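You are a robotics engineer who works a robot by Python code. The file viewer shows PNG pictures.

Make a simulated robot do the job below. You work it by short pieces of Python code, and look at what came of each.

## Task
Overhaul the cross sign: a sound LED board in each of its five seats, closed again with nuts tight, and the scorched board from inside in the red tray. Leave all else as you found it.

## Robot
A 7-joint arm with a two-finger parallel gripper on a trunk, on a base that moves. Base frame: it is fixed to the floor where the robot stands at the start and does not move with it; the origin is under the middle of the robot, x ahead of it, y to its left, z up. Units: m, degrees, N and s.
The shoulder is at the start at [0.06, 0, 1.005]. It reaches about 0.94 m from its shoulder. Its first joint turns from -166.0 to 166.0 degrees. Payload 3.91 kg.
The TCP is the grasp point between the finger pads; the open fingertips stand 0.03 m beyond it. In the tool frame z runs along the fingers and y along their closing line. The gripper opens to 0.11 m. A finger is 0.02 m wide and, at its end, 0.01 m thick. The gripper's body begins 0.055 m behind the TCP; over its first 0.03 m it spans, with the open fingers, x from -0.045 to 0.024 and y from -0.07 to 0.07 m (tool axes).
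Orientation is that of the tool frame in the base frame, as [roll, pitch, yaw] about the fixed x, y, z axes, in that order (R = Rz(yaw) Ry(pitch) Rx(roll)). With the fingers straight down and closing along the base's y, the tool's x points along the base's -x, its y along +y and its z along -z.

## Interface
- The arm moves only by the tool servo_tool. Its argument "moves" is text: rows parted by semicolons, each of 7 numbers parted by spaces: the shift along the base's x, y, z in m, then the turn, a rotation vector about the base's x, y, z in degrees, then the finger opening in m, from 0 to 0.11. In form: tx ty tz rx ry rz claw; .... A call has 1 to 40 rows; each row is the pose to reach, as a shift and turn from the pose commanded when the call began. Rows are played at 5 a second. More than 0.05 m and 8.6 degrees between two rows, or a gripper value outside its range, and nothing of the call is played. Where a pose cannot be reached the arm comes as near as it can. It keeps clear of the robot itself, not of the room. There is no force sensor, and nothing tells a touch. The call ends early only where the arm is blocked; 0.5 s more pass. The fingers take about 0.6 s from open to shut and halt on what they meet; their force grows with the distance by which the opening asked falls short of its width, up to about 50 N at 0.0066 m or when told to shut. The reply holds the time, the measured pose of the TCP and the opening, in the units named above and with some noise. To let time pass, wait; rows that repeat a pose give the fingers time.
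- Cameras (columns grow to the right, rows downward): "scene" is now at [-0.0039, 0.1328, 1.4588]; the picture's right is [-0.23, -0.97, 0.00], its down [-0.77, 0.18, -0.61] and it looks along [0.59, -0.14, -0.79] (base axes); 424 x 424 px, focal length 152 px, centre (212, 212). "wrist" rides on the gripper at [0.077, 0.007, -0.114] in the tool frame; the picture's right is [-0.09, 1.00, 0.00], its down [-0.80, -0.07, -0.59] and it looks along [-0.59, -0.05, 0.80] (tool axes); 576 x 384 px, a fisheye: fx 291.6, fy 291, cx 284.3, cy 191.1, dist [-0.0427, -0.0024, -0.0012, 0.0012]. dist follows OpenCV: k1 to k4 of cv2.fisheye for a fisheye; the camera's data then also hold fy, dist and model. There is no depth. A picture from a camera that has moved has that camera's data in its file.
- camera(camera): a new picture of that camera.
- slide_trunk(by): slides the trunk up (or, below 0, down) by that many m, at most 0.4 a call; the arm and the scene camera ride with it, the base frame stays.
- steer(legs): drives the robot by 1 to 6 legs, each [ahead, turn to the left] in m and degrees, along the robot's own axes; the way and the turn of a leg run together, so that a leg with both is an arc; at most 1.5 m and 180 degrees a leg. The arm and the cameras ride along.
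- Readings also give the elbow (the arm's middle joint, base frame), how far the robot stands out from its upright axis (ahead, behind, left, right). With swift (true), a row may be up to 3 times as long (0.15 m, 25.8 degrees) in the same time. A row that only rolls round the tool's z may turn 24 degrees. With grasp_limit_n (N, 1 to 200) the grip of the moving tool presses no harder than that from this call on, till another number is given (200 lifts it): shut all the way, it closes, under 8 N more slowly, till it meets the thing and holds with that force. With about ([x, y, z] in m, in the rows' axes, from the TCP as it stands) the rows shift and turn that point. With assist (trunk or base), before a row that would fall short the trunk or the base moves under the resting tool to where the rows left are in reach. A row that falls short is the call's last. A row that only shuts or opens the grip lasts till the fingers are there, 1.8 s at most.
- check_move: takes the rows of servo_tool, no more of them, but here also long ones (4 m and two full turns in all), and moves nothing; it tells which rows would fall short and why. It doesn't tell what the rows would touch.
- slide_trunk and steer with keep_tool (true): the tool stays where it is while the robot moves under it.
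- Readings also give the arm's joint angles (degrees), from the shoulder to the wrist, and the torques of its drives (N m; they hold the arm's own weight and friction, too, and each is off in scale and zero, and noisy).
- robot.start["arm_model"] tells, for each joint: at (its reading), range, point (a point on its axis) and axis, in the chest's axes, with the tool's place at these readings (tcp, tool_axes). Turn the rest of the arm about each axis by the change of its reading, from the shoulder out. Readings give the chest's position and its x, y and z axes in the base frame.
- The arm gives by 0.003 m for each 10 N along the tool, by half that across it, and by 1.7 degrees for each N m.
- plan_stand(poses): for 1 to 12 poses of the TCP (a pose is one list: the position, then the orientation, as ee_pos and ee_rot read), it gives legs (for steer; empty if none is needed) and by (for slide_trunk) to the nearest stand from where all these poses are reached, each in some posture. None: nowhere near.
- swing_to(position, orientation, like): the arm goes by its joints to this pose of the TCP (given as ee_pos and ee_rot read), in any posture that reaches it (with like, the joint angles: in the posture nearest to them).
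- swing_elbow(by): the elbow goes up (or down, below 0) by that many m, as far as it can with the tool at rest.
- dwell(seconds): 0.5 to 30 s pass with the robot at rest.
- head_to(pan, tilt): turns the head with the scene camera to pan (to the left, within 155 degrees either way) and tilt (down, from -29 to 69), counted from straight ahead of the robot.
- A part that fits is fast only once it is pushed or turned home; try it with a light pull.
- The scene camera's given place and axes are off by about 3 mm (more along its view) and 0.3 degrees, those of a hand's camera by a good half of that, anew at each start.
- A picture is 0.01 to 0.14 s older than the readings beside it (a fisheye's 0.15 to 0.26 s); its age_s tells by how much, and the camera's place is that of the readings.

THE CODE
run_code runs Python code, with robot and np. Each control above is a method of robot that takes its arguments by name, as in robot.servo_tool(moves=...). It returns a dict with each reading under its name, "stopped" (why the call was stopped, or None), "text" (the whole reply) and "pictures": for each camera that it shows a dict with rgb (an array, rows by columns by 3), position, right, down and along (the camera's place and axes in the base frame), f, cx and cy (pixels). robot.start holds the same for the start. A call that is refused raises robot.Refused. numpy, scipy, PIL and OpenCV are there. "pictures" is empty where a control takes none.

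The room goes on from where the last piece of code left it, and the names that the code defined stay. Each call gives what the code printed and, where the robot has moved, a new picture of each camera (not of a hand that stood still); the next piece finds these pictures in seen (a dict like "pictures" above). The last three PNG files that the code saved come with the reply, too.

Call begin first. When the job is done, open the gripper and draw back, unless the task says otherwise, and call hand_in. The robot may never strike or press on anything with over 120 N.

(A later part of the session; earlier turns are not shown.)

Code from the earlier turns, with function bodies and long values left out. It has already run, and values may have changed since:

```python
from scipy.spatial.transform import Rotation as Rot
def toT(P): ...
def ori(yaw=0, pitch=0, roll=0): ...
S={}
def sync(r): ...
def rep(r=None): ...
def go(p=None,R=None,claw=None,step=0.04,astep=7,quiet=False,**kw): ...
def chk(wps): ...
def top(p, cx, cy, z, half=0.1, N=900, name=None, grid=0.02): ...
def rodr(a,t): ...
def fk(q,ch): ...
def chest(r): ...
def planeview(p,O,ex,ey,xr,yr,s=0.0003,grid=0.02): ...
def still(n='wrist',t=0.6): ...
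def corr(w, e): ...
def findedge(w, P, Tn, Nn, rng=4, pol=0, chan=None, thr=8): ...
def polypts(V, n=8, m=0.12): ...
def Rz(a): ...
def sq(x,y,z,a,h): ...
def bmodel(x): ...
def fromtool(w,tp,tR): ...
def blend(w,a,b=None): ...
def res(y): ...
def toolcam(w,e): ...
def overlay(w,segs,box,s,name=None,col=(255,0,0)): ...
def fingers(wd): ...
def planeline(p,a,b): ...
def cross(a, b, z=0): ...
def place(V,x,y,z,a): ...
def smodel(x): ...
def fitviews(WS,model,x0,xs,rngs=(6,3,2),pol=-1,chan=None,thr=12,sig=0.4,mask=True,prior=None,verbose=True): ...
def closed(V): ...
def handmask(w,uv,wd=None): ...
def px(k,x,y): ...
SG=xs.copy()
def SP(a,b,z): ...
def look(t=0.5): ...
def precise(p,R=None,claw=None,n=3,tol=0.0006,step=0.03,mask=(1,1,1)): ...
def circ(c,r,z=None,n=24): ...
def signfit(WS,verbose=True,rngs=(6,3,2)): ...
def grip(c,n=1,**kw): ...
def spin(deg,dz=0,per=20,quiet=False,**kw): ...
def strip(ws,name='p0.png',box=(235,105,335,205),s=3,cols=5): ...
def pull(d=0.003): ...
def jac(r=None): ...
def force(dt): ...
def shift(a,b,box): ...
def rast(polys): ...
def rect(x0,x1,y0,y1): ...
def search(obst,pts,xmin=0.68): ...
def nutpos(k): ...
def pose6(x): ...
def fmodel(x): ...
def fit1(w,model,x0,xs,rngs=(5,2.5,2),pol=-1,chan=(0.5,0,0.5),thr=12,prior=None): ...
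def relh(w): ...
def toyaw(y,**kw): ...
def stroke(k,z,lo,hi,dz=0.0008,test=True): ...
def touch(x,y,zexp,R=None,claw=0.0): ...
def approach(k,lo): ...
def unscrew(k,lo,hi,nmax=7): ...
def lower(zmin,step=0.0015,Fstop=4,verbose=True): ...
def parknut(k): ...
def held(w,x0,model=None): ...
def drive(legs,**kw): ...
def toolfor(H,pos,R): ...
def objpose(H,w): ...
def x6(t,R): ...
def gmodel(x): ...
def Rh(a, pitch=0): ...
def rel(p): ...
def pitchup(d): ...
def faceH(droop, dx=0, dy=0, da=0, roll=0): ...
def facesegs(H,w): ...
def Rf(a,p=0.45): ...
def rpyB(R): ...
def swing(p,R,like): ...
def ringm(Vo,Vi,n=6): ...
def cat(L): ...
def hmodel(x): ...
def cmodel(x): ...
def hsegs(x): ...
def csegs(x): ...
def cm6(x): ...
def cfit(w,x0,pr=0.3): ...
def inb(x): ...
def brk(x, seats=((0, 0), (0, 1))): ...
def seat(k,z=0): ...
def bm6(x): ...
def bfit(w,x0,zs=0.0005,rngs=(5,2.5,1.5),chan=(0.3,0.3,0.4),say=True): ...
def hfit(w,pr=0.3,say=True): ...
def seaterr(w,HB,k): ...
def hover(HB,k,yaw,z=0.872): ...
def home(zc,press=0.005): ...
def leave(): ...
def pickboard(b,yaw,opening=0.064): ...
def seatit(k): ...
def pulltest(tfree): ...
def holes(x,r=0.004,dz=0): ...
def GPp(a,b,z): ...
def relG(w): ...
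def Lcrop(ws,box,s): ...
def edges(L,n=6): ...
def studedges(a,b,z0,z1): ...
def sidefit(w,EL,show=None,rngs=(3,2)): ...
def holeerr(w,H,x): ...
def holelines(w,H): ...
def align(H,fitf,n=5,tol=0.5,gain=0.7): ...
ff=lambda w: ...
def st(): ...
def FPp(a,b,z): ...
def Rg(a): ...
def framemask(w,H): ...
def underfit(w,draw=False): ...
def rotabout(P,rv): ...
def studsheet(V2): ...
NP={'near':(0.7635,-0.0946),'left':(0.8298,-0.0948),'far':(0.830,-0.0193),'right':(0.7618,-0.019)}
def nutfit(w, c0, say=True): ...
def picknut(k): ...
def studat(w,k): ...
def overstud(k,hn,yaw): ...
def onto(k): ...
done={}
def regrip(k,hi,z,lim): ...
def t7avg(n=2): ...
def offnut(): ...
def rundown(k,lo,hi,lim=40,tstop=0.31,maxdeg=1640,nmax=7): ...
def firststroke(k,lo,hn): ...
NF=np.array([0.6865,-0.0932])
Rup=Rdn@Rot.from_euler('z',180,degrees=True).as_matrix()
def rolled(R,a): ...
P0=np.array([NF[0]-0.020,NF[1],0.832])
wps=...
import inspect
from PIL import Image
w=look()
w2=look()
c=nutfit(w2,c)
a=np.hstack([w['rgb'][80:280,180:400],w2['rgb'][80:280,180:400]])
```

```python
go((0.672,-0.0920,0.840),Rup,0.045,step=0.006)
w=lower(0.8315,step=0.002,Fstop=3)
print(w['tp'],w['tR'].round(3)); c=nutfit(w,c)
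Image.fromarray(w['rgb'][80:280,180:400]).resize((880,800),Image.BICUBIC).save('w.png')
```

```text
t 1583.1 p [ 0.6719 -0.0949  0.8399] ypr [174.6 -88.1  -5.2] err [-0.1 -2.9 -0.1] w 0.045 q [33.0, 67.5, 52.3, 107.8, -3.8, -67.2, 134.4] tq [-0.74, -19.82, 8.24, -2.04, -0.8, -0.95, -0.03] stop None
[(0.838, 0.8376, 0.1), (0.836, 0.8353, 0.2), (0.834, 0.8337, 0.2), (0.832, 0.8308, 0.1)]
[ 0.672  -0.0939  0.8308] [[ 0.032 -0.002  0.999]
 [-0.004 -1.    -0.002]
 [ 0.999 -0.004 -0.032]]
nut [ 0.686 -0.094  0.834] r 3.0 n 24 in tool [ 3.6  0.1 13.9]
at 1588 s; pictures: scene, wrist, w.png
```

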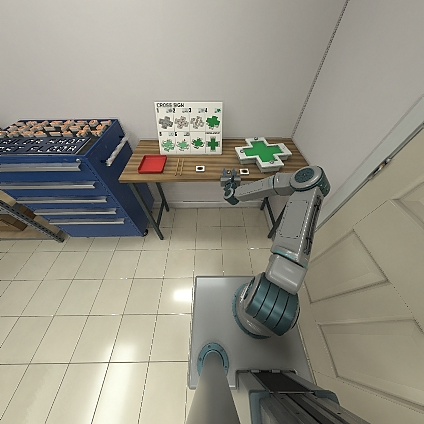

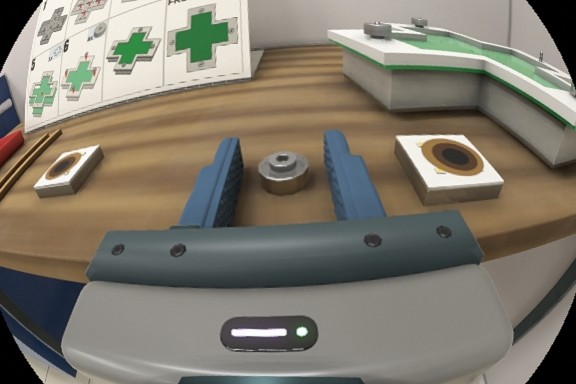

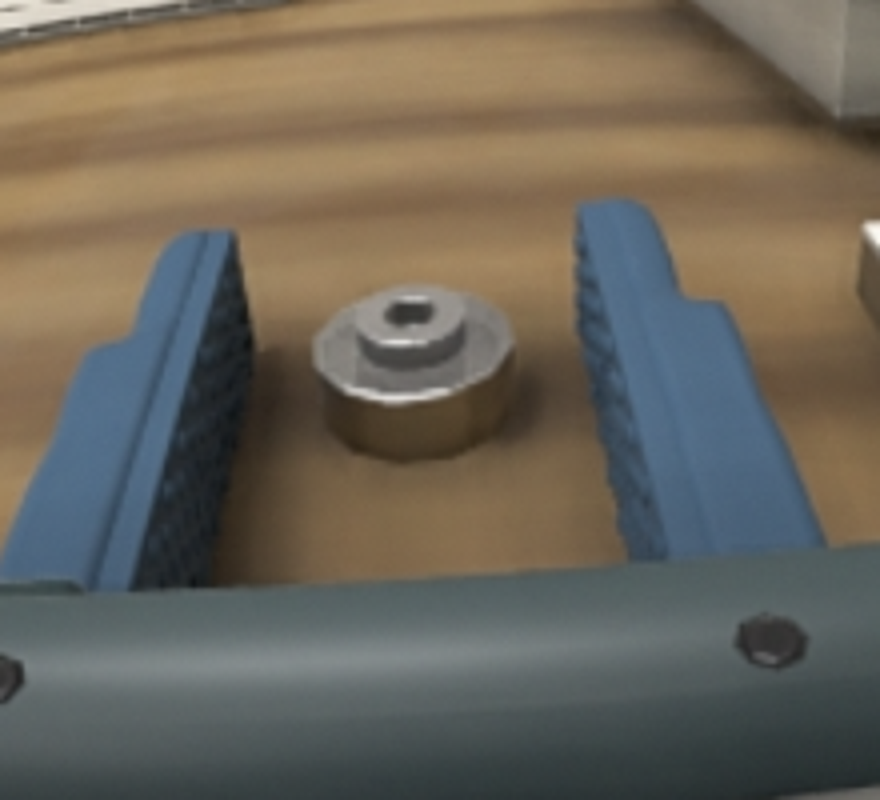

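```python
grip(0.0,3,grasp_limit_n=18)
w=look(); c=nutfit(w,c); hn=w['tR'].T@(c-w['tp'])
go((0.672,-0.092,0.856),Rup,step=0.006)
w2=look(); c2=nutfit(w2,w2['tp']+w2['tR']@hn); print(w['wd'],w2['wd'])
a=np.hstack([w['rgb'][100:240,200:360],w2['rgb'][100:240,200:360]])
Image.fromarray(a).resize((1280,560),Image.BICUBIC).save('w.png')
```

```text
t 1589.8 p [ 0.6731 -0.0935  0.8306] ypr [176.8 -88.   -2.9] err [ 1.1 -1.5 -1.4] w 0.0236 q [32.5, 68.6, 51.7, 107.1, -4.5, -67.6, 134.4] tq [-0.67, -19.79, 8.12, -1.98, -0.79, -0.75, 0.05] stop None
nut [ 0.6858 -0.0939  0.834 ] r 3.0 n 24 in tool [ 3.8 -0.1 13.5]
t 1591.5 p [ 0.6724 -0.0926  0.8576] ypr [176.  -88.   -3.8] err [ 0.4 -0.6  1.6] w 0.0236 q [33.4, 65.7, 53.4, 108.2, -2.1, -66.2, 133.7] tq [-0.24, -19.95, 8.37, -2.3, -0.84, -0.98, -0.03] stop None
nut [ 0.6857 -0.0932  0.8597] r 3.0 n 24 in tool [ 3.8 -0.1 13.5]
0.0236 0.0236
at 1592 s; pictures: scene, wrist, w.png
```

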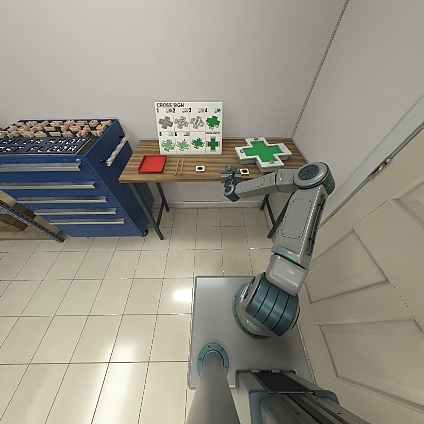

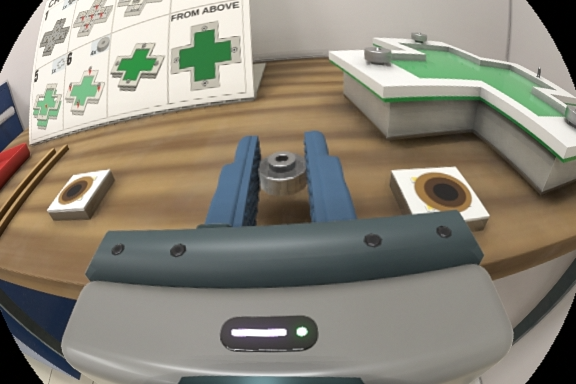

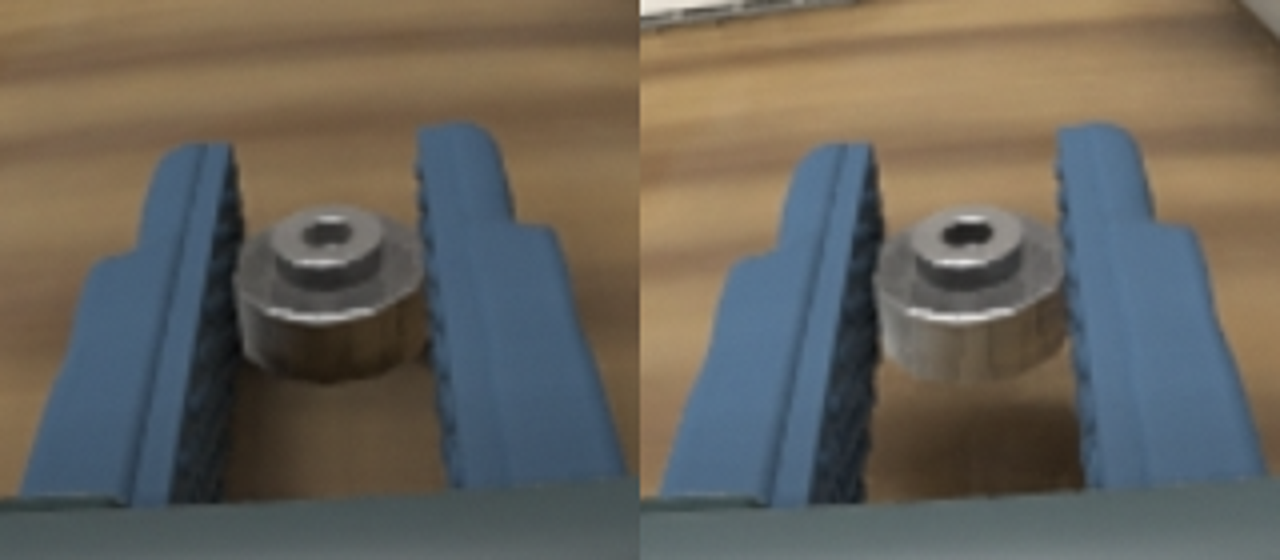

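```python
p=np.array([0.667,-0.092,0.860])
go(p,Rup,step=0.006,quiet=True)
ims=[]
for a in (-60,-120,-180):
    go(p,rolled(Rup,a),astep=6)
    w=look(); ims.append(w['rgb'][100:240,200:360]); print(a,w['wd'],w['tp'])
    if w['wd']<0.02: break
Image.fromarray(np.hstack(ims)).resize((160*len(ims)*3,420),Image.BICUBIC).save('w.png')
```

```text
t 1595.3 p [ 0.6674 -0.0942  0.8591] ypr [-91.  -30.3  87.8] err [ 0.4 -2.2 -0.9] w 0.0236 q [20.2, 53.6, 33.4, 109.4, 1.3, -66.5, 93.4] tq [-0.73, -19.93, 5.39, -3.7, -0.52, -1.24, 0.07] stop None
-60 0.0236 [ 0.6673 -0.094   0.8597]
t 1598.2 p [ 0.6691 -0.0939  0.8606] ypr [-89.1  29.9  88.1] err [ 2.1 -1.9  0.6] w 0.0236 q [3.9, 48.5, 12.2, 109.3, 4.3, -66.2, 49.4] tq [-0.63, -21.19, 1.82, -4.47, -0.26, -1.29, 0.02] stop None
-120 0.0236 [ 0.668  -0.094   0.8597]
t 1601.1 p [ 0.6683 -0.0931  0.8604] ypr [ 1.3 87.9 -1.1] err [ 1.3 -1.1  0.4] w 0.0236 q [-11.5, 47.7, -7.1, 109.5, 6.4, -64.5, 2.7] tq [-0.88, -21.39, -1.16, -4.2, 0.0, -1.23, -0.01] stop None
-180 0.0236 [ 0.6674 -0.0929  0.8605]
at 1602 s; pictures: scene, wrist, w.png
```

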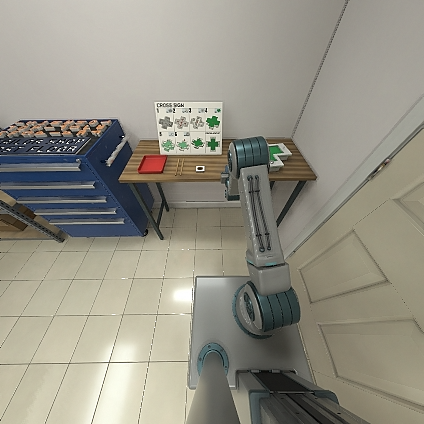

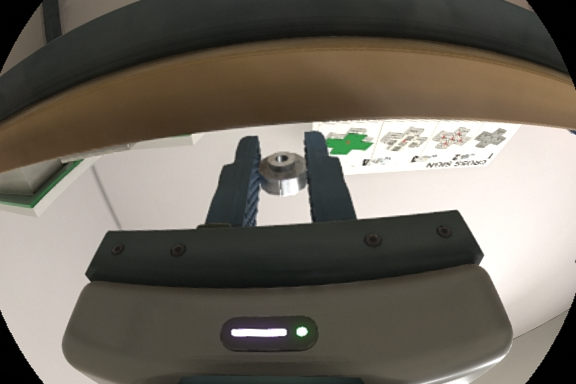

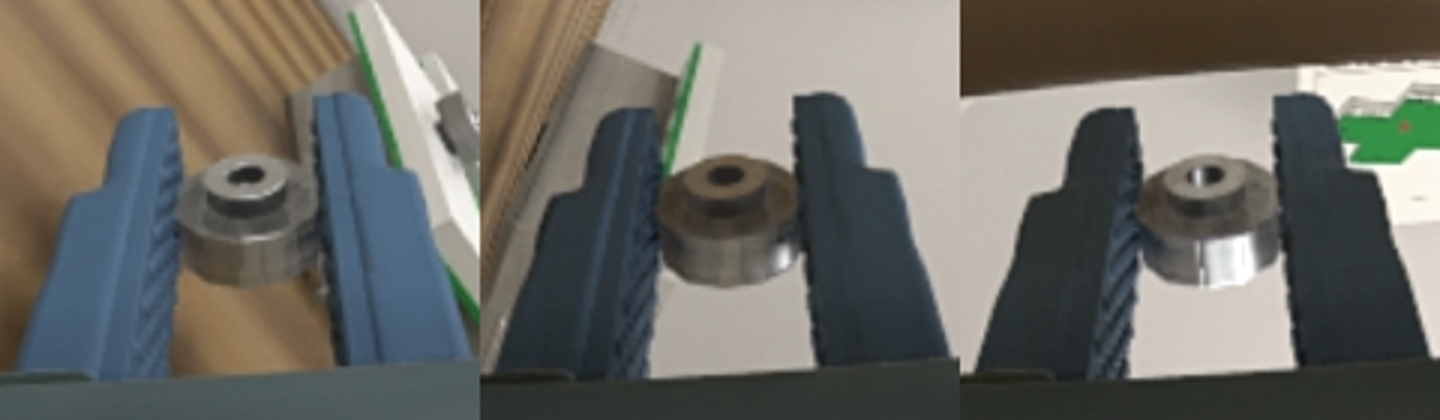

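```python
Rl=Rot.from_euler('y',-1.5,degrees=True).as_matrix()@S['R']; print(Rl.round(3))
go((0.671,-0.092,0.840),Rl,step=0.006)
w=lower(0.8295,step=0.0015,Fstop=3); print(w['tp'],w['tR'].round(3),w['wd'])
```

```text
[[-0.009 -0.     1.   ]
 [ 0.     1.     0.   ]
 [-1.     0.    -0.009]]
t 1602.8 p [ 0.672  -0.0948  0.8395] ypr [-2.1 89.4  2.4] err [ 1.  -2.8 -0.5] w 0.0236 q [-11.3, 51.4, -6.9, 107.7, 6.7, -67.8, 3.0] tq [-0.92, -21.05, -0.86, -4.38, 0.03, -1.3, -0.02] stop None
[(0.8385, 0.8385, 0.0), (0.837, 0.8357, 0.1), (0.8355, 0.8354, -0.1), (0.834, 0.8338, 0.0), (0.8325, 0.8326, 0.0), (0.831, 0.8309, -0.6), (0.8295, 0.831, -4.6)]
[ 0.6713 -0.0938  0.831 ] [[-0.007  0.     1.   ]
 [ 0.     1.    -0.   ]
 [-1.     0.    -0.007]] 0.0236
at 1610 s; pictures: scene, wrist
```

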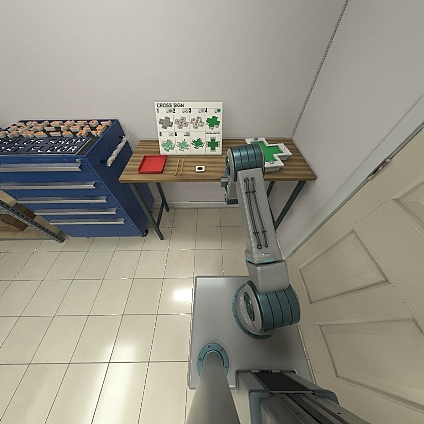

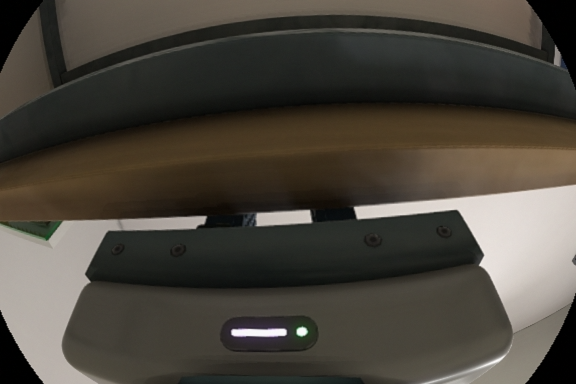

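```python
go((0.671,-0.092,0.8322),quiet=True)
grip(0.0275,4)
grip(0.0275,5)
grip(0.034,3,quiet=True); grip(0.045,3,quiet=True)
go((0.671,-0.092,0.86),step=0.008)
go((0.60,-0.092,0.90),step=0.02)
go((0.58,-0.092,0.90),rolled(Rup,-90),step=0.02,astep=8,quiet=True)
go((0.585,-0.092,0.88),Rup,step=0.02,astep=8)
w=look()
Image.fromarray(w['rgb'][80:240,180:400]).resize((1100,800),Image.BICUBIC).save('w.png')
```

```text
t 1611.5 p [ 0.6722 -0.0941  0.8315] ypr [ 0.1 89.3 -0.1] err [ 1.2 -2.1 -0.7] w 0.0272 q [-11.2, 52.5, -6.8, 107.2, 6.7, -68.4, 3.1] tq [-0.55, -21.31, -0.99, -4.02, -0.06, -1.2, 0.01] stop None
t 1612.6 p [ 0.6722 -0.0941  0.8315] ypr [ 0.2 89.3 -0.1] err [ 1.2 -2.1 -0.7] w 0.0272 q [-11.2, 52.5, -6.8, 107.2, 6.7, -68.4, 3.1] tq [-0.59, -21.32, -0.97, -4.06, -0.08, -1.21, 0.03] stop None
t 1615.9 p [ 0.6731 -0.0934  0.8598] ypr [ 1.4 89.3 -1.4] err [ 2.1 -1.4 -0.2] w 0.0443 q [-11.4, 48.7, -7.0, 108.3, 6.5, -65.8, 2.7] tq [-0.67, -21.32, -0.96, -4.31, -0.07, -1.15, 0.0] stop None
t 1617.3 p [ 0.6024 -0.0945  0.8992] ypr [ 1.6 89.3 -1.5] err [ 2.4 -2.5 -0.8] w 0.0443 q [-12.7, 38.3, -7.0, 123.2, 6.7, -70.2, 2.2] tq [-0.51, -18.03, -0.85, -4.06, -0.1, -1.21, 0.02] stop None
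t 1622.9 p [ 0.5852 -0.0931  0.8814] ypr [172.6 -88.2  -7.2] err [ 0.2 -1.1  1.4] w 0.0443 q [31.0, 51.2, 45.5, 125.8, 1.9, -76.1, 146.0] tq [-0.59, -17.08, 6.08, -2.42, -0.79, -0.97, 0.0] stop None
at 1623 s; pictures: scene, wrist, w.png
```

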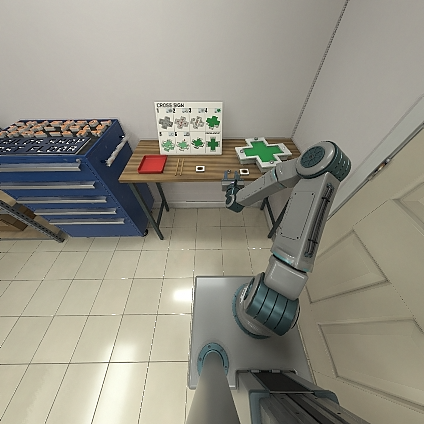

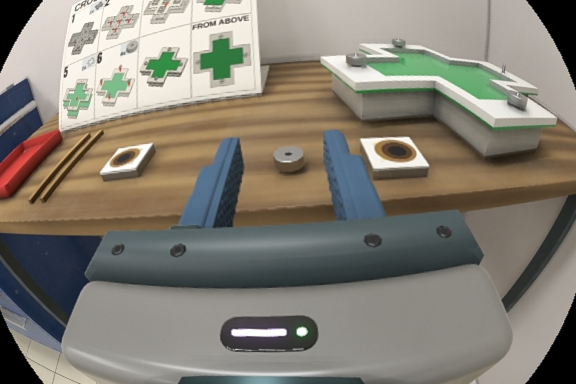

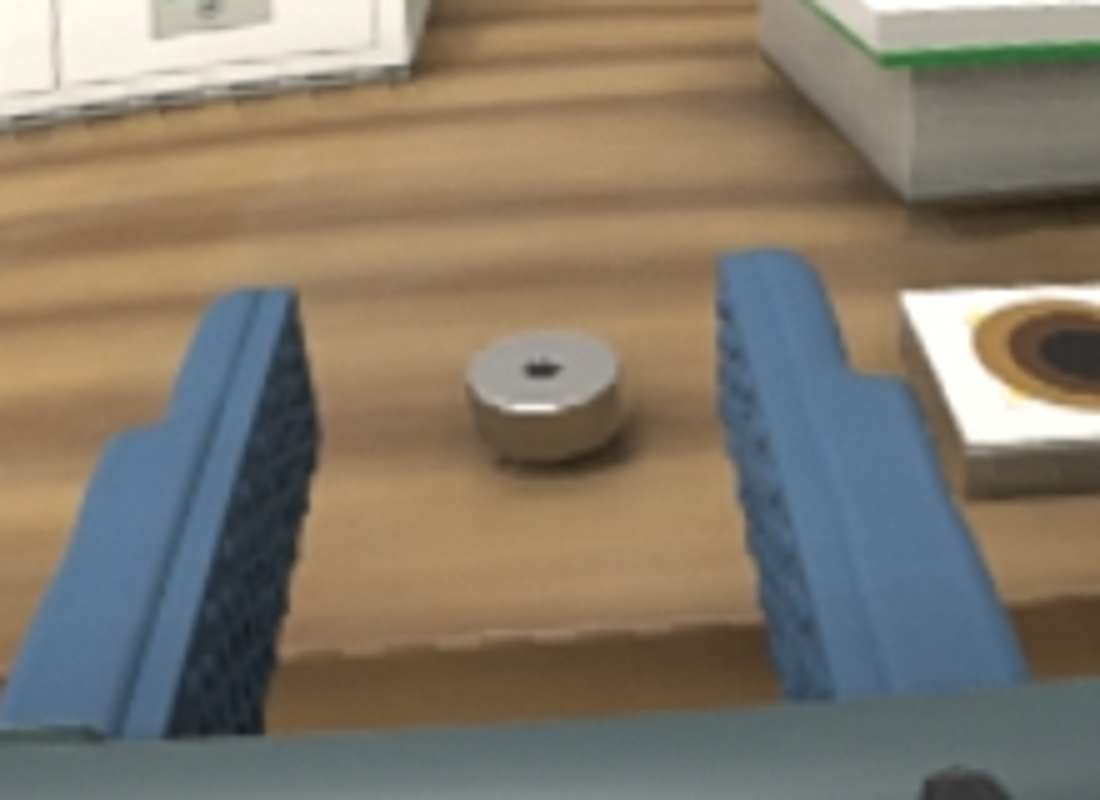

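```python
c=nutfit(w,np.r_[0.686,-0.095,0.834]); NP['right']=tuple(c[:2])
go((0.54,-0.12,0.95),step=0.03,quiet=True)
go((0.54,-0.12,0.95),rolled(Rup,-90),astep=8,quiet=True)
go((0.54,-0.12,0.95),rolled(Rup,-180),astep=8)
print(chest(S['r']))
print(chk([((0.5,-0.15,0.95),ori(0,0),0.04)]))
```

```text
nut [ 0.673  -0.1026  0.834 ] r 3.7 n 9 in tool [-43.9   9.5  89.5]
t 1630.1 p [ 0.5413 -0.1206  0.9505] ypr [ 3.9 88.  -3.7] err [ 1.3 -0.6  0.5] w 0.0443 q [0.8, 25.1, 4.4, 135.1, 2.5, -68.1, -2.9] tq [-0.96, -14.0, 0.39, -4.17, -0.1, -1.13, 0.01] stop None
(array([-0.0737, -0.1368,  0.9457]), array([[ 0.9999,  0.0115,  0.    ],
       [-0.0115,  0.9999, -0.0001],
       [ 0.    ,  0.0001,  1.    ]]))
every row is in reach
None
at 1630 s; pictures: scene, wrist
```

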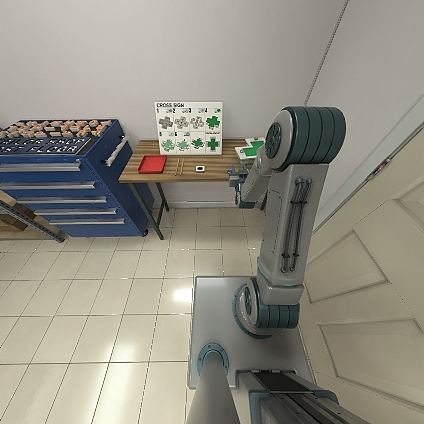

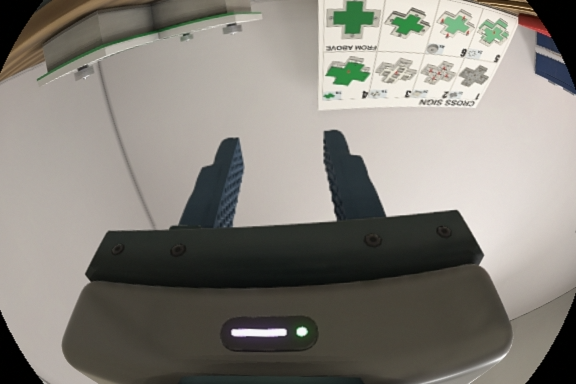

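```python
go((0.45,-0.15,0.97),ori(0,0),0.04,astep=7); S['yaw']=0
r=robot.slide_trunk(by=0.18); sync(r); rep(r); print(chest(r)[0])
print(chk([((0.35,-0.15,1.0),ori(0,0),0.04)]))
```

```text
t 1633.3 p [ 0.4512 -0.1513  0.9709] ypr [ 0.1 -0.2  0.4] err [ 1.2 -1.3  0.9] w 0.0398 q [-2.0, 15.3, -3.9, 102.0, 1.6, 62.9, -3.3] tq [-0.78, -14.0, 0.05, -6.28, -0.1, -0.11, 0.03] stop None
t 1636.0 p [ 0.4514 -0.152   1.1498] ypr [ 0.1 -0.1  0.4] err [0. 0. 0.] w 0.0398 q [-2.7, 15.2, -4.9, 101.7, 1.9, 63.2, -3.7] tq [-0.71, -14.34, -0.09, -6.72, -0.16, 0.06, 0.04] stop None
[-0.0736 -0.1361  1.1232]
every row is in reach
None
at 1636 s; pictures: scene, wrist
```

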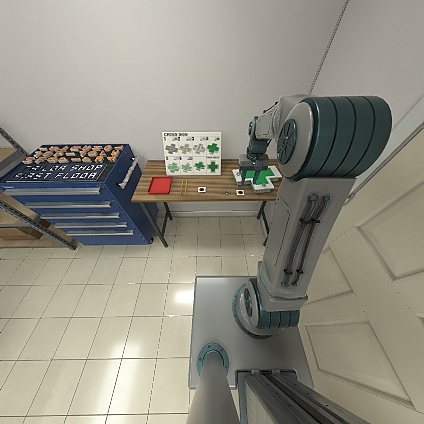

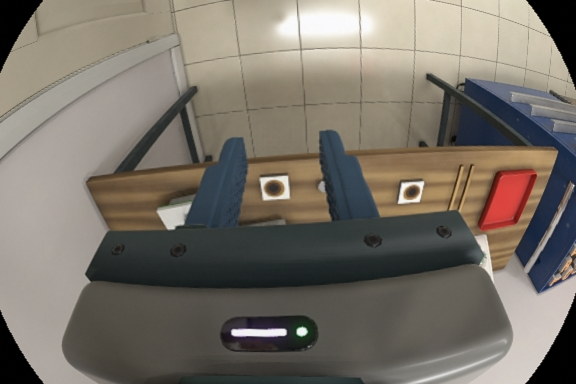

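```python
go((0.38,-0.18,1.12),quiet=True)
drive([[0.36,0]])
print(chk([((0.66,-0.095,0.96),ori(0,0),0.04),((0.685,-0.095,0.852),ori(0,0),0.04),((0.685,-0.095,0.93),ori(0,0),0.04),(nutpos('right')+[0,0,0.93],ori(0,0),0.04)]))
go((0.665,-0.095,0.96),ori(0,0),0.04,step=0.03); S['yaw']=0
w=look(); top(w,0.685,-0.095,0.834,0.04,800,'w.png',0.01);
```

```text
chest [ 0.2852 -0.1419  1.1236] -0.6 None
t 1639.6 p [ 0.7379 -0.1852  1.119 ] ypr [ 0.2 -0.2  0.4] err [0. 0. 0.] w 0.0398 q [-0.1, 7.5, -6.4, 117.6, 1.5, 55.1, -7.9] tq [-0.58, -10.74, -0.01, -6.09, -0.12, -0.02, 0.0] stop None
every row is in reach
None
t 1641.5 p [ 0.6639 -0.0936  0.9592] ypr [ 0.1 -0.2 -0.1] err [-1.1  1.4 -0.8] w 0.0398 q [-11.1, 18.1, -2.0, 139.4, 1.1, 22.7, 7.5] tq [-0.47, -11.93, 0.19, -3.14, -0.13, -0.13, 0.0] stop None
at 1642 s; pictures: scene, wrist, w.png
```

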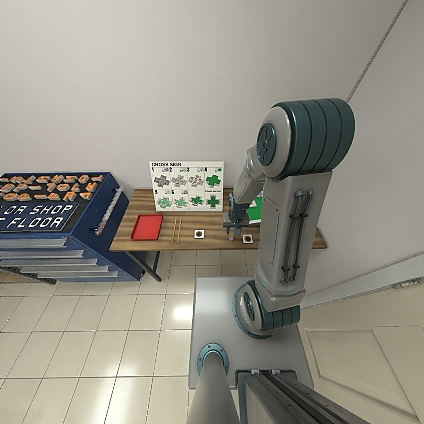

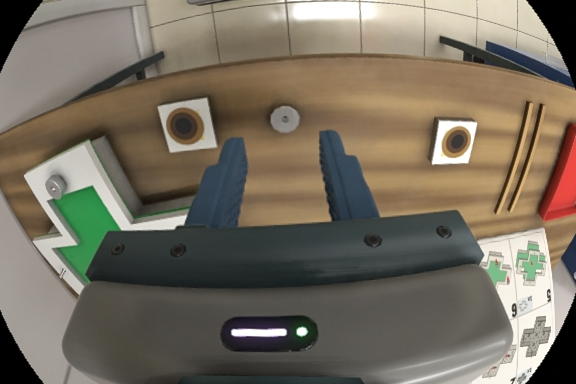

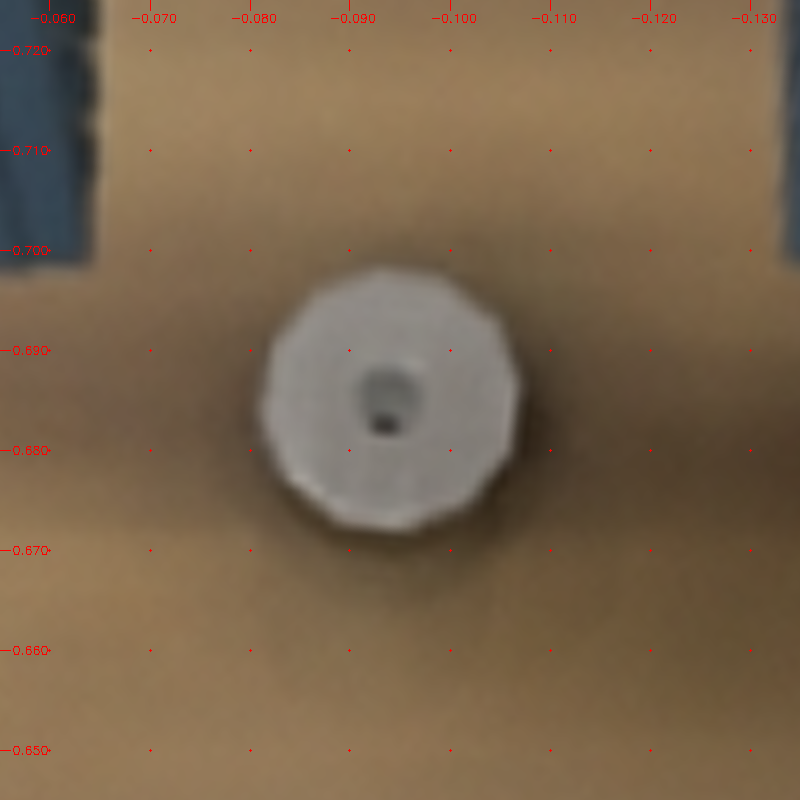

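```python
x,y=0.685,-0.094
go((x,y,0.872),ori(6,0),step=0.025,quiet=True); S['yaw']=6
w=look(); c=nutfit(w,np.r_[x,y,0.834])
go(S['p']+np.r_[c[:2],0.8515]-w['tp'],step=0.006,quiet=True); w=look(); c=nutfit(w,c); print(w['tp']); wa=w
grip(0.0,3,grasp_limit_n=18); w=look(); c=nutfit(w,c); hn=w['tR'].T@(c-w['tp']); wb=w
go(S['p']+[0,0,0.012],step=0.006,quiet=True); w=look(); c=nutfit(w,w['tp']+w['tR']@hn); print(w['wd'])
go(S['p']+[0,-0.02,0.0],step=0.01,quiet=True); go(S['p']+[0,0.02,0.0],step=0.01,quiet=True); wc=look(1.0); c=nutfit(wc,wc['tp']+wc['tR']@hn); print(wc['wd'])
Image.fromarray(np.hstack([k['rgb'][90:210,220:350] for k in (wa,wb,wc)])).resize((1560,480),Image.BICUBIC).save('w.png')
```

```text
nut [ 0.6853 -0.093   0.834 ] r 2.4 n 14 in tool [-1.7 -1.8 38.8]
nut [ 0.6846 -0.0945  0.834 ] r 3.2 n 12 in tool [ 0.8  0.2 17.8]
[ 0.6854 -0.0946  0.8518]
t 1647.7 p [ 0.6858 -0.0946  0.8519] ypr [ 5.7 -0.   0. ] err [-1.   0.9  1.2] w 0.0244 q [-8.3, 38.1, 0.2, 134.9, -0.2, 7.0, 2.3] tq [-1.26, -15.15, 0.08, -1.4, -0.11, 0.01, 0.05] stop None
nut [ 0.6798 -0.0991  0.834 ] r 3.3 n 3 in tool [ 6.2 -4.1 17.7]
nut [ 0.6856 -0.0945  0.8457] r 3.2 n 20 in tool [ 0.9 -0.  17.7]
0.0244
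nut [ 0.686  -0.0945  0.8455] r 3.1 n 20 in tool [ 0.8  0.  17.7]
0.0244
at 1652 s; pictures: scene, wrist, w.png
```

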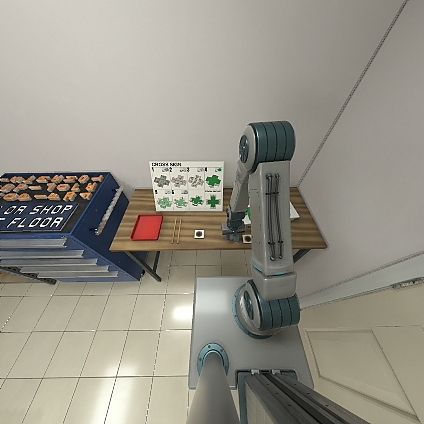

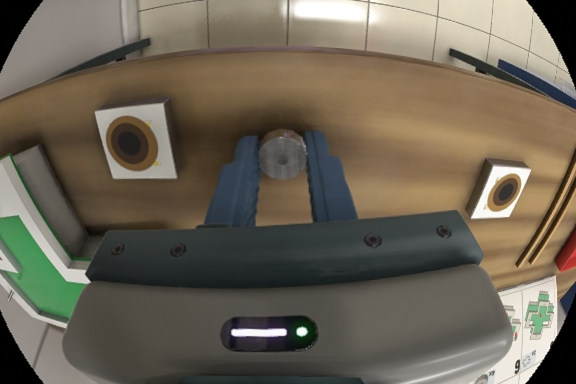

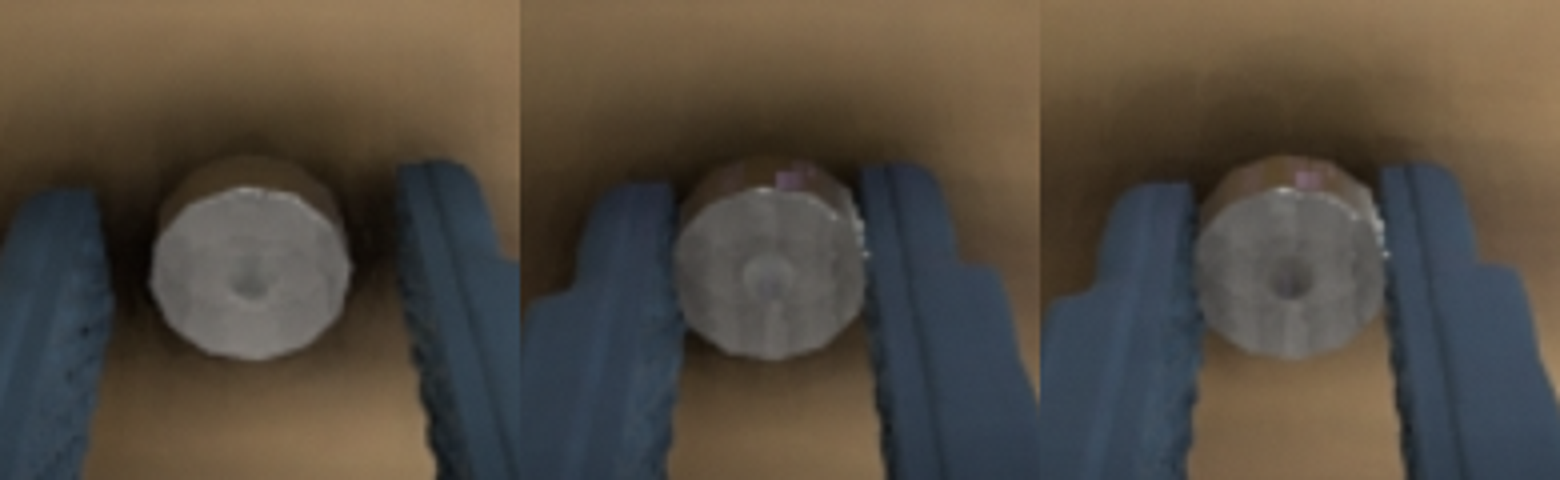

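```python
hn=wc['tR'].T@(c-wc['tp']); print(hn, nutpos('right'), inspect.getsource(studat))
def held():
    w=look(); c=nutfit(w,w['tp']+w['tR']@hn); print('   w',w['wd']); assert w['wd']>0.022; return w
go([*S['p'][:2],0.935],step=0.012,quiet=True); held()
go((0.80,-0.25,0.935),step=0.015,quiet=True); held()
go(nutpos('right')+[0,0,0.935],step=0.015,quiet=True); w=held()
Image.fromarray(w['rgb'][60:240,180:400]).resize((1100,900),Image.BICUBIC).save('w.png')
```

```text
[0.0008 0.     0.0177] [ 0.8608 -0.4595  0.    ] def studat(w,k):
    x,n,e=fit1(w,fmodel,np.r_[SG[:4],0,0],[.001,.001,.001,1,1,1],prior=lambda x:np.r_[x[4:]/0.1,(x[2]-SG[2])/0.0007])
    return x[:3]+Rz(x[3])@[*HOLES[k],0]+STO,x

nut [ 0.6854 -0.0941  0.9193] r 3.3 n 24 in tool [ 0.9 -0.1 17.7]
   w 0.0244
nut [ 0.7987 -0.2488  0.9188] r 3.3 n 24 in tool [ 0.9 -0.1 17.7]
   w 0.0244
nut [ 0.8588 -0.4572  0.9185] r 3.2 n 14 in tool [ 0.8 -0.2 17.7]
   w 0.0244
at 1662 s; pictures: scene, wrist, w.png
```

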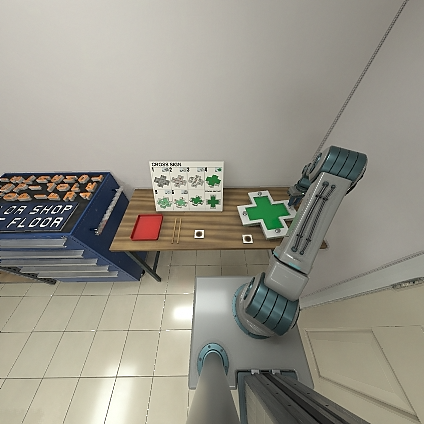

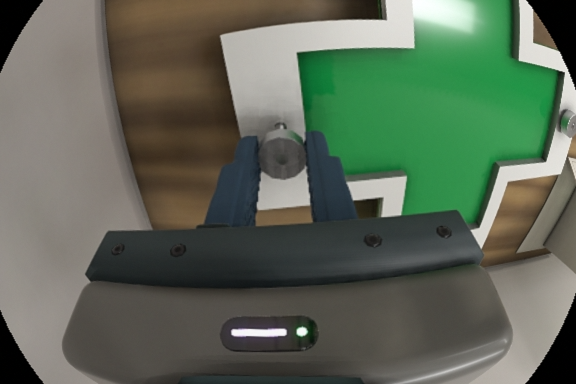

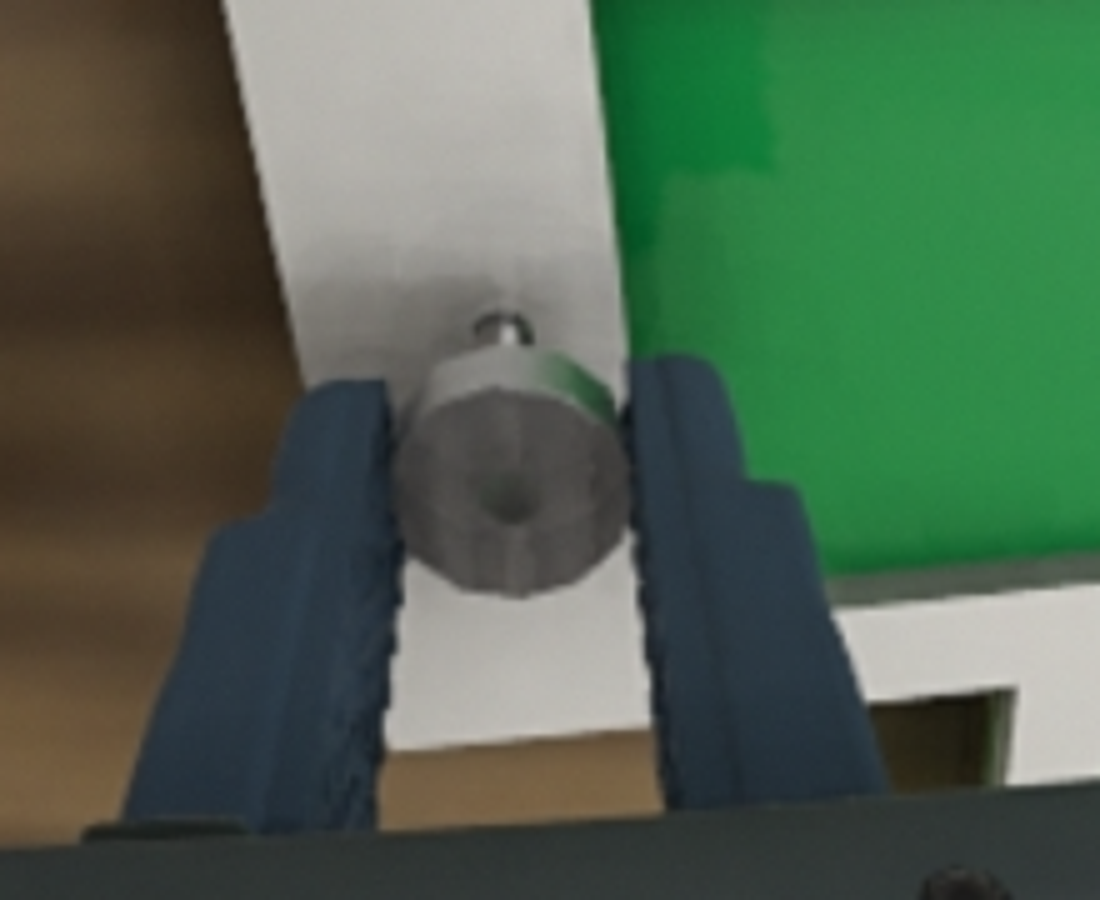

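```python
k='right'
toyaw(25,per=8)
go(nutpos(k)+[0,0,0.9265],ori(25,0),step=0.008,quiet=True)
for i in range(6):
    w=look(); c=nutfit(w,w['tp']+w['tR']@hn); s_,x=studat(w,k); d=(s_-c)[:2]; print('  to stud mm',(d*1000).round(1),'frame',((x[:3]-SG[:3])*1000).round(1),round(x[3]-SG[3],2),w['wd'])
    if np.hypot(*d)<0.0006 or i==5: break
    go(S['p']+np.r_[0.7*d,0],quiet=True)
rep()
N=nutpos(k)+[0,0,0.908]
print(chk([(N,ori(y,0),0.0) for y in (25,-30,-90,-150,-200,-150,-90,-30,30,85)]))
Image.fromarray(w['rgb'][60:240,180:400]).resize((1100,900),Image.BICUBIC).save('w.png')
```

```text
nut [ 0.8586 -0.458   0.9101] r 3.2 n 18 in tool [ 0.8 -0.1 17.7]
  to stud mm [ 1.2 -1.5] frame [-1.   0.5  0.8] -0.13 0.0244
nut [ 0.8607 -0.4594  0.9096] r 3.2 n 17 in tool [ 0.9 -0.1 17.7]
  to stud mm [ 0.3 -0.4] frame [0.2 0.1 0.6] -0.13 0.0244
t 1664.6 p [ 0.8614 -0.459   0.9272] ypr [25.  -0.1  0.2] err [-0.3  1.5  0.7] w 0.0244 q [34.8, 50.8, 6.1, 80.6, -6.2, 49.0, -52.5] tq [-0.56, -22.99, 1.05, -5.89, -0.13, -0.04, 0.01] stop None
every row is in reach
None
at 1665 s; pictures: scene, wrist, w.png
```

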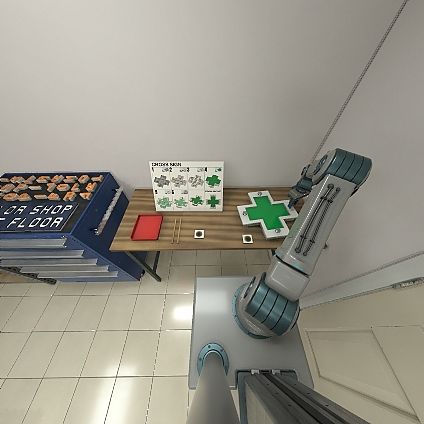

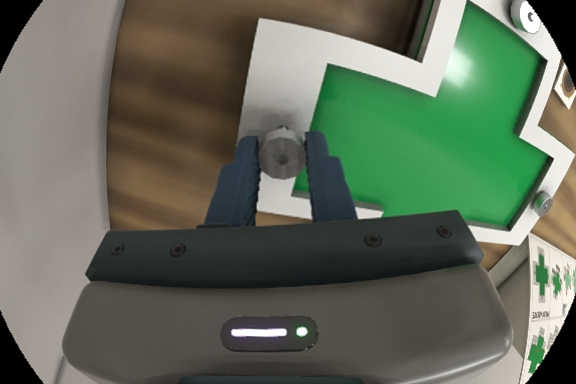

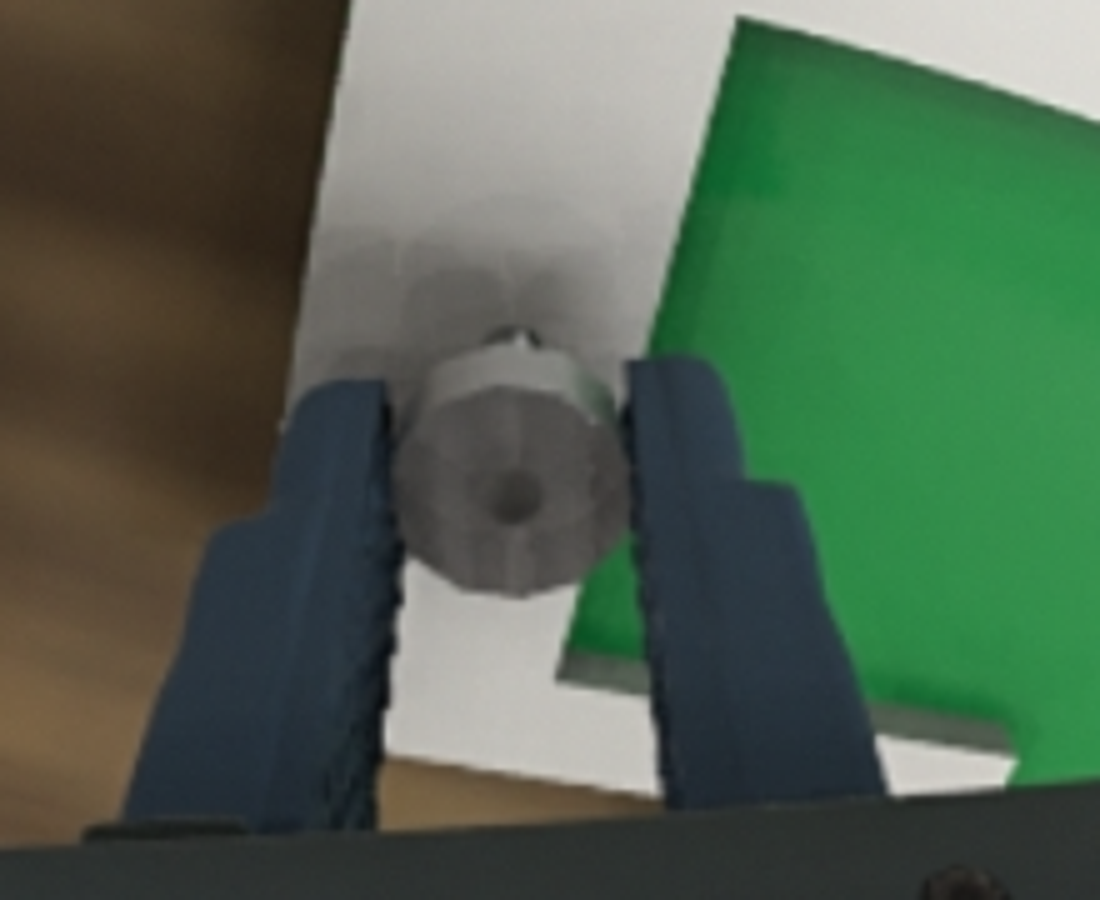

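```python
ws,tfree,h=onto('right')
w=ws[-1]; print('nut bottom above frame mm', (h[2]-hn[2]-0.014)*1000, w['wd']); c=nutfit(w,w['tp']+w['tR']@hn)
Image.fromarray(np.hstack([k_['rgb'][90:210,220:350] for k_ in (ws[0],ws[len(ws)//2],ws[-1])])).resize((1560,480),Image.BICUBIC).save('w.png')
```

```text
[(0.926, -0.2), (0.9234, 0.1), (0.9214, 0.1), (0.9193, 0.2), (0.9172, 0.2), (0.9152, 0.3), (0.9135, 0.3), (0.9129, 0.1), (0.9088, 1.4), (0.9089, -2.9), (0.9088, -8.3)] h 35.7 F [ 1.3 -0.4 -8.3]
nut bottom above frame mm 4.080522651662257 0.0232
nut [ 0.8605 -0.4593  0.8912] r 3.3 n 24 in tool [ 0.8 -0.2 17.7]
at 1677 s; pictures: scene, wrist, w.png
```

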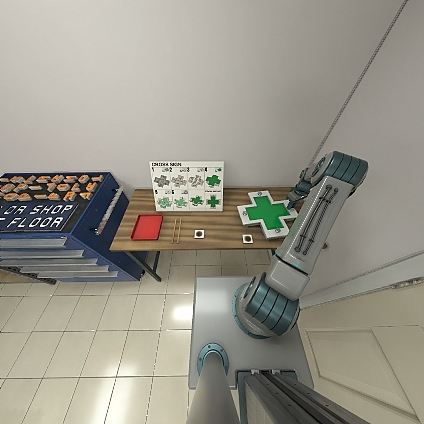

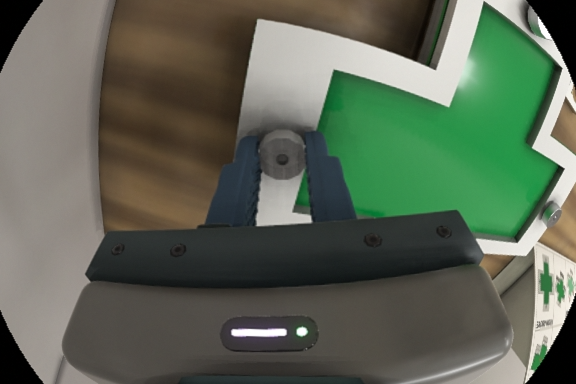

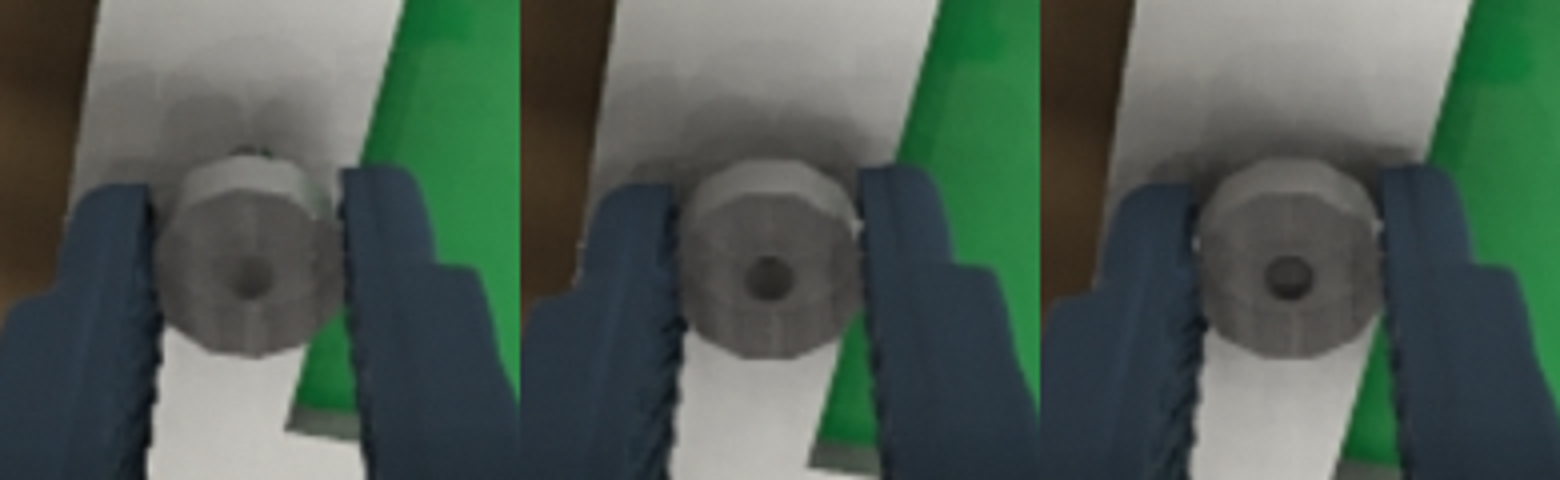

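```python
caught,ws=firststroke('right',-200,hn)
rep()
Image.fromarray(np.hstack([k_['rgb'][90:210,220:350] for k_ in ws])).resize((1560,480),Image.BICUBIC).save('w.png')
```

```text
right h 35.8 -> 34.1 pulled 34.4 t7 0.04 caught
t 1686.5 p [ 0.8593 -0.4595  0.9098] ypr [160.    0.2   0. ] err [-0.9  1.   0.5] w 0.0238 q [5.9, 60.6, -43.1, 81.0, 45.4, 56.6, 139.6] tq [-0.21, -26.09, -7.26, -6.9, 0.12, -0.52, 0.05] stop None
at 1687 s; pictures: scene, wrist, w.png
```

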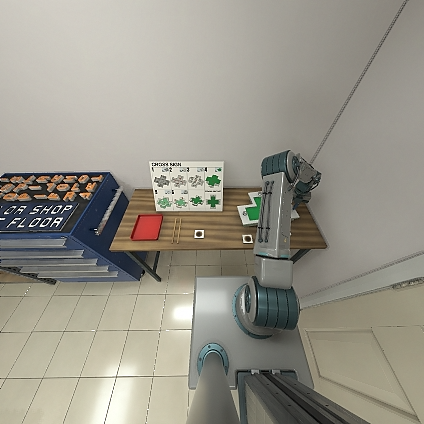

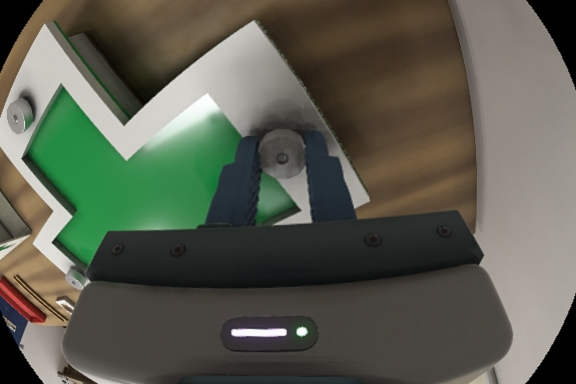

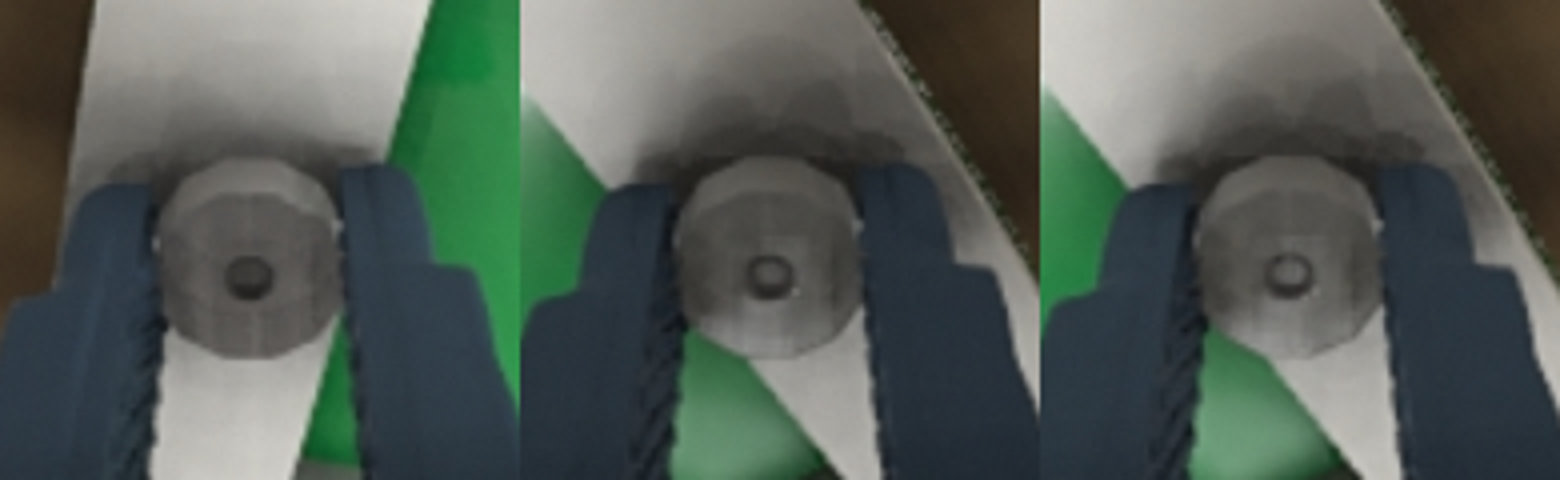

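```python
w=rundown('right',-200,85)
rep(); print(done)
Image.fromarray(w['rgb'][60:240,180:400]).resize((1100,900),Image.BICUBIC).save('w.png')
```

```text
right 510 t7 [0.01, 0.08, 0.05, 0.07] h 34.2 w 0.0233 sign [-1.2 -0.5  1.4] -0.37
right 795 t7 [0.03, 0.06, 0.08, 0.05] h 34.5 w 0.0231 sign [0.  0.2 1. ] -0.45
right 1080 t7 [0.07, -0.05, 0.08, 0.08] h 33.7 w 0.0231 sign [-0.4 -0.2  1. ] -0.41
right 1365 t7 [0.01, 0.03, 0.09, 0.06, 0.1, 0.07] h 32.5 w 0.0233 sign [-0.2 -0.   1.2] -0.37
right 1617 t7 [-0.03, 0.0, 0.09, 0.05, -0.05, -0.03, 0.02, 0.02, 0.08, 0.1, 0.12, 0.17, 0.17, 0.23, 0.22, 0.27, 0.31, 0.38] h 32.9 w 0.0231 sign [-0.1  0.8  0.1] -0.54
t 1756.5 p [ 0.8583 -0.4592  0.9072] ypr [-167.2    0.3   -0.2] err [-2.4  3.   2.4] w 0.0231 q [8.7, 59.2, -37.9, 80.6, 40.3, 54.6, 109.6] tq [-0.96, -24.61, -5.47, -7.69, 0.74, -1.09, 0.18] stop None
{'near': 1588, 'far': 1557, 'left': 1569, 'right': 1617}
at 1756 s; pictures: scene, wrist, w.png
```

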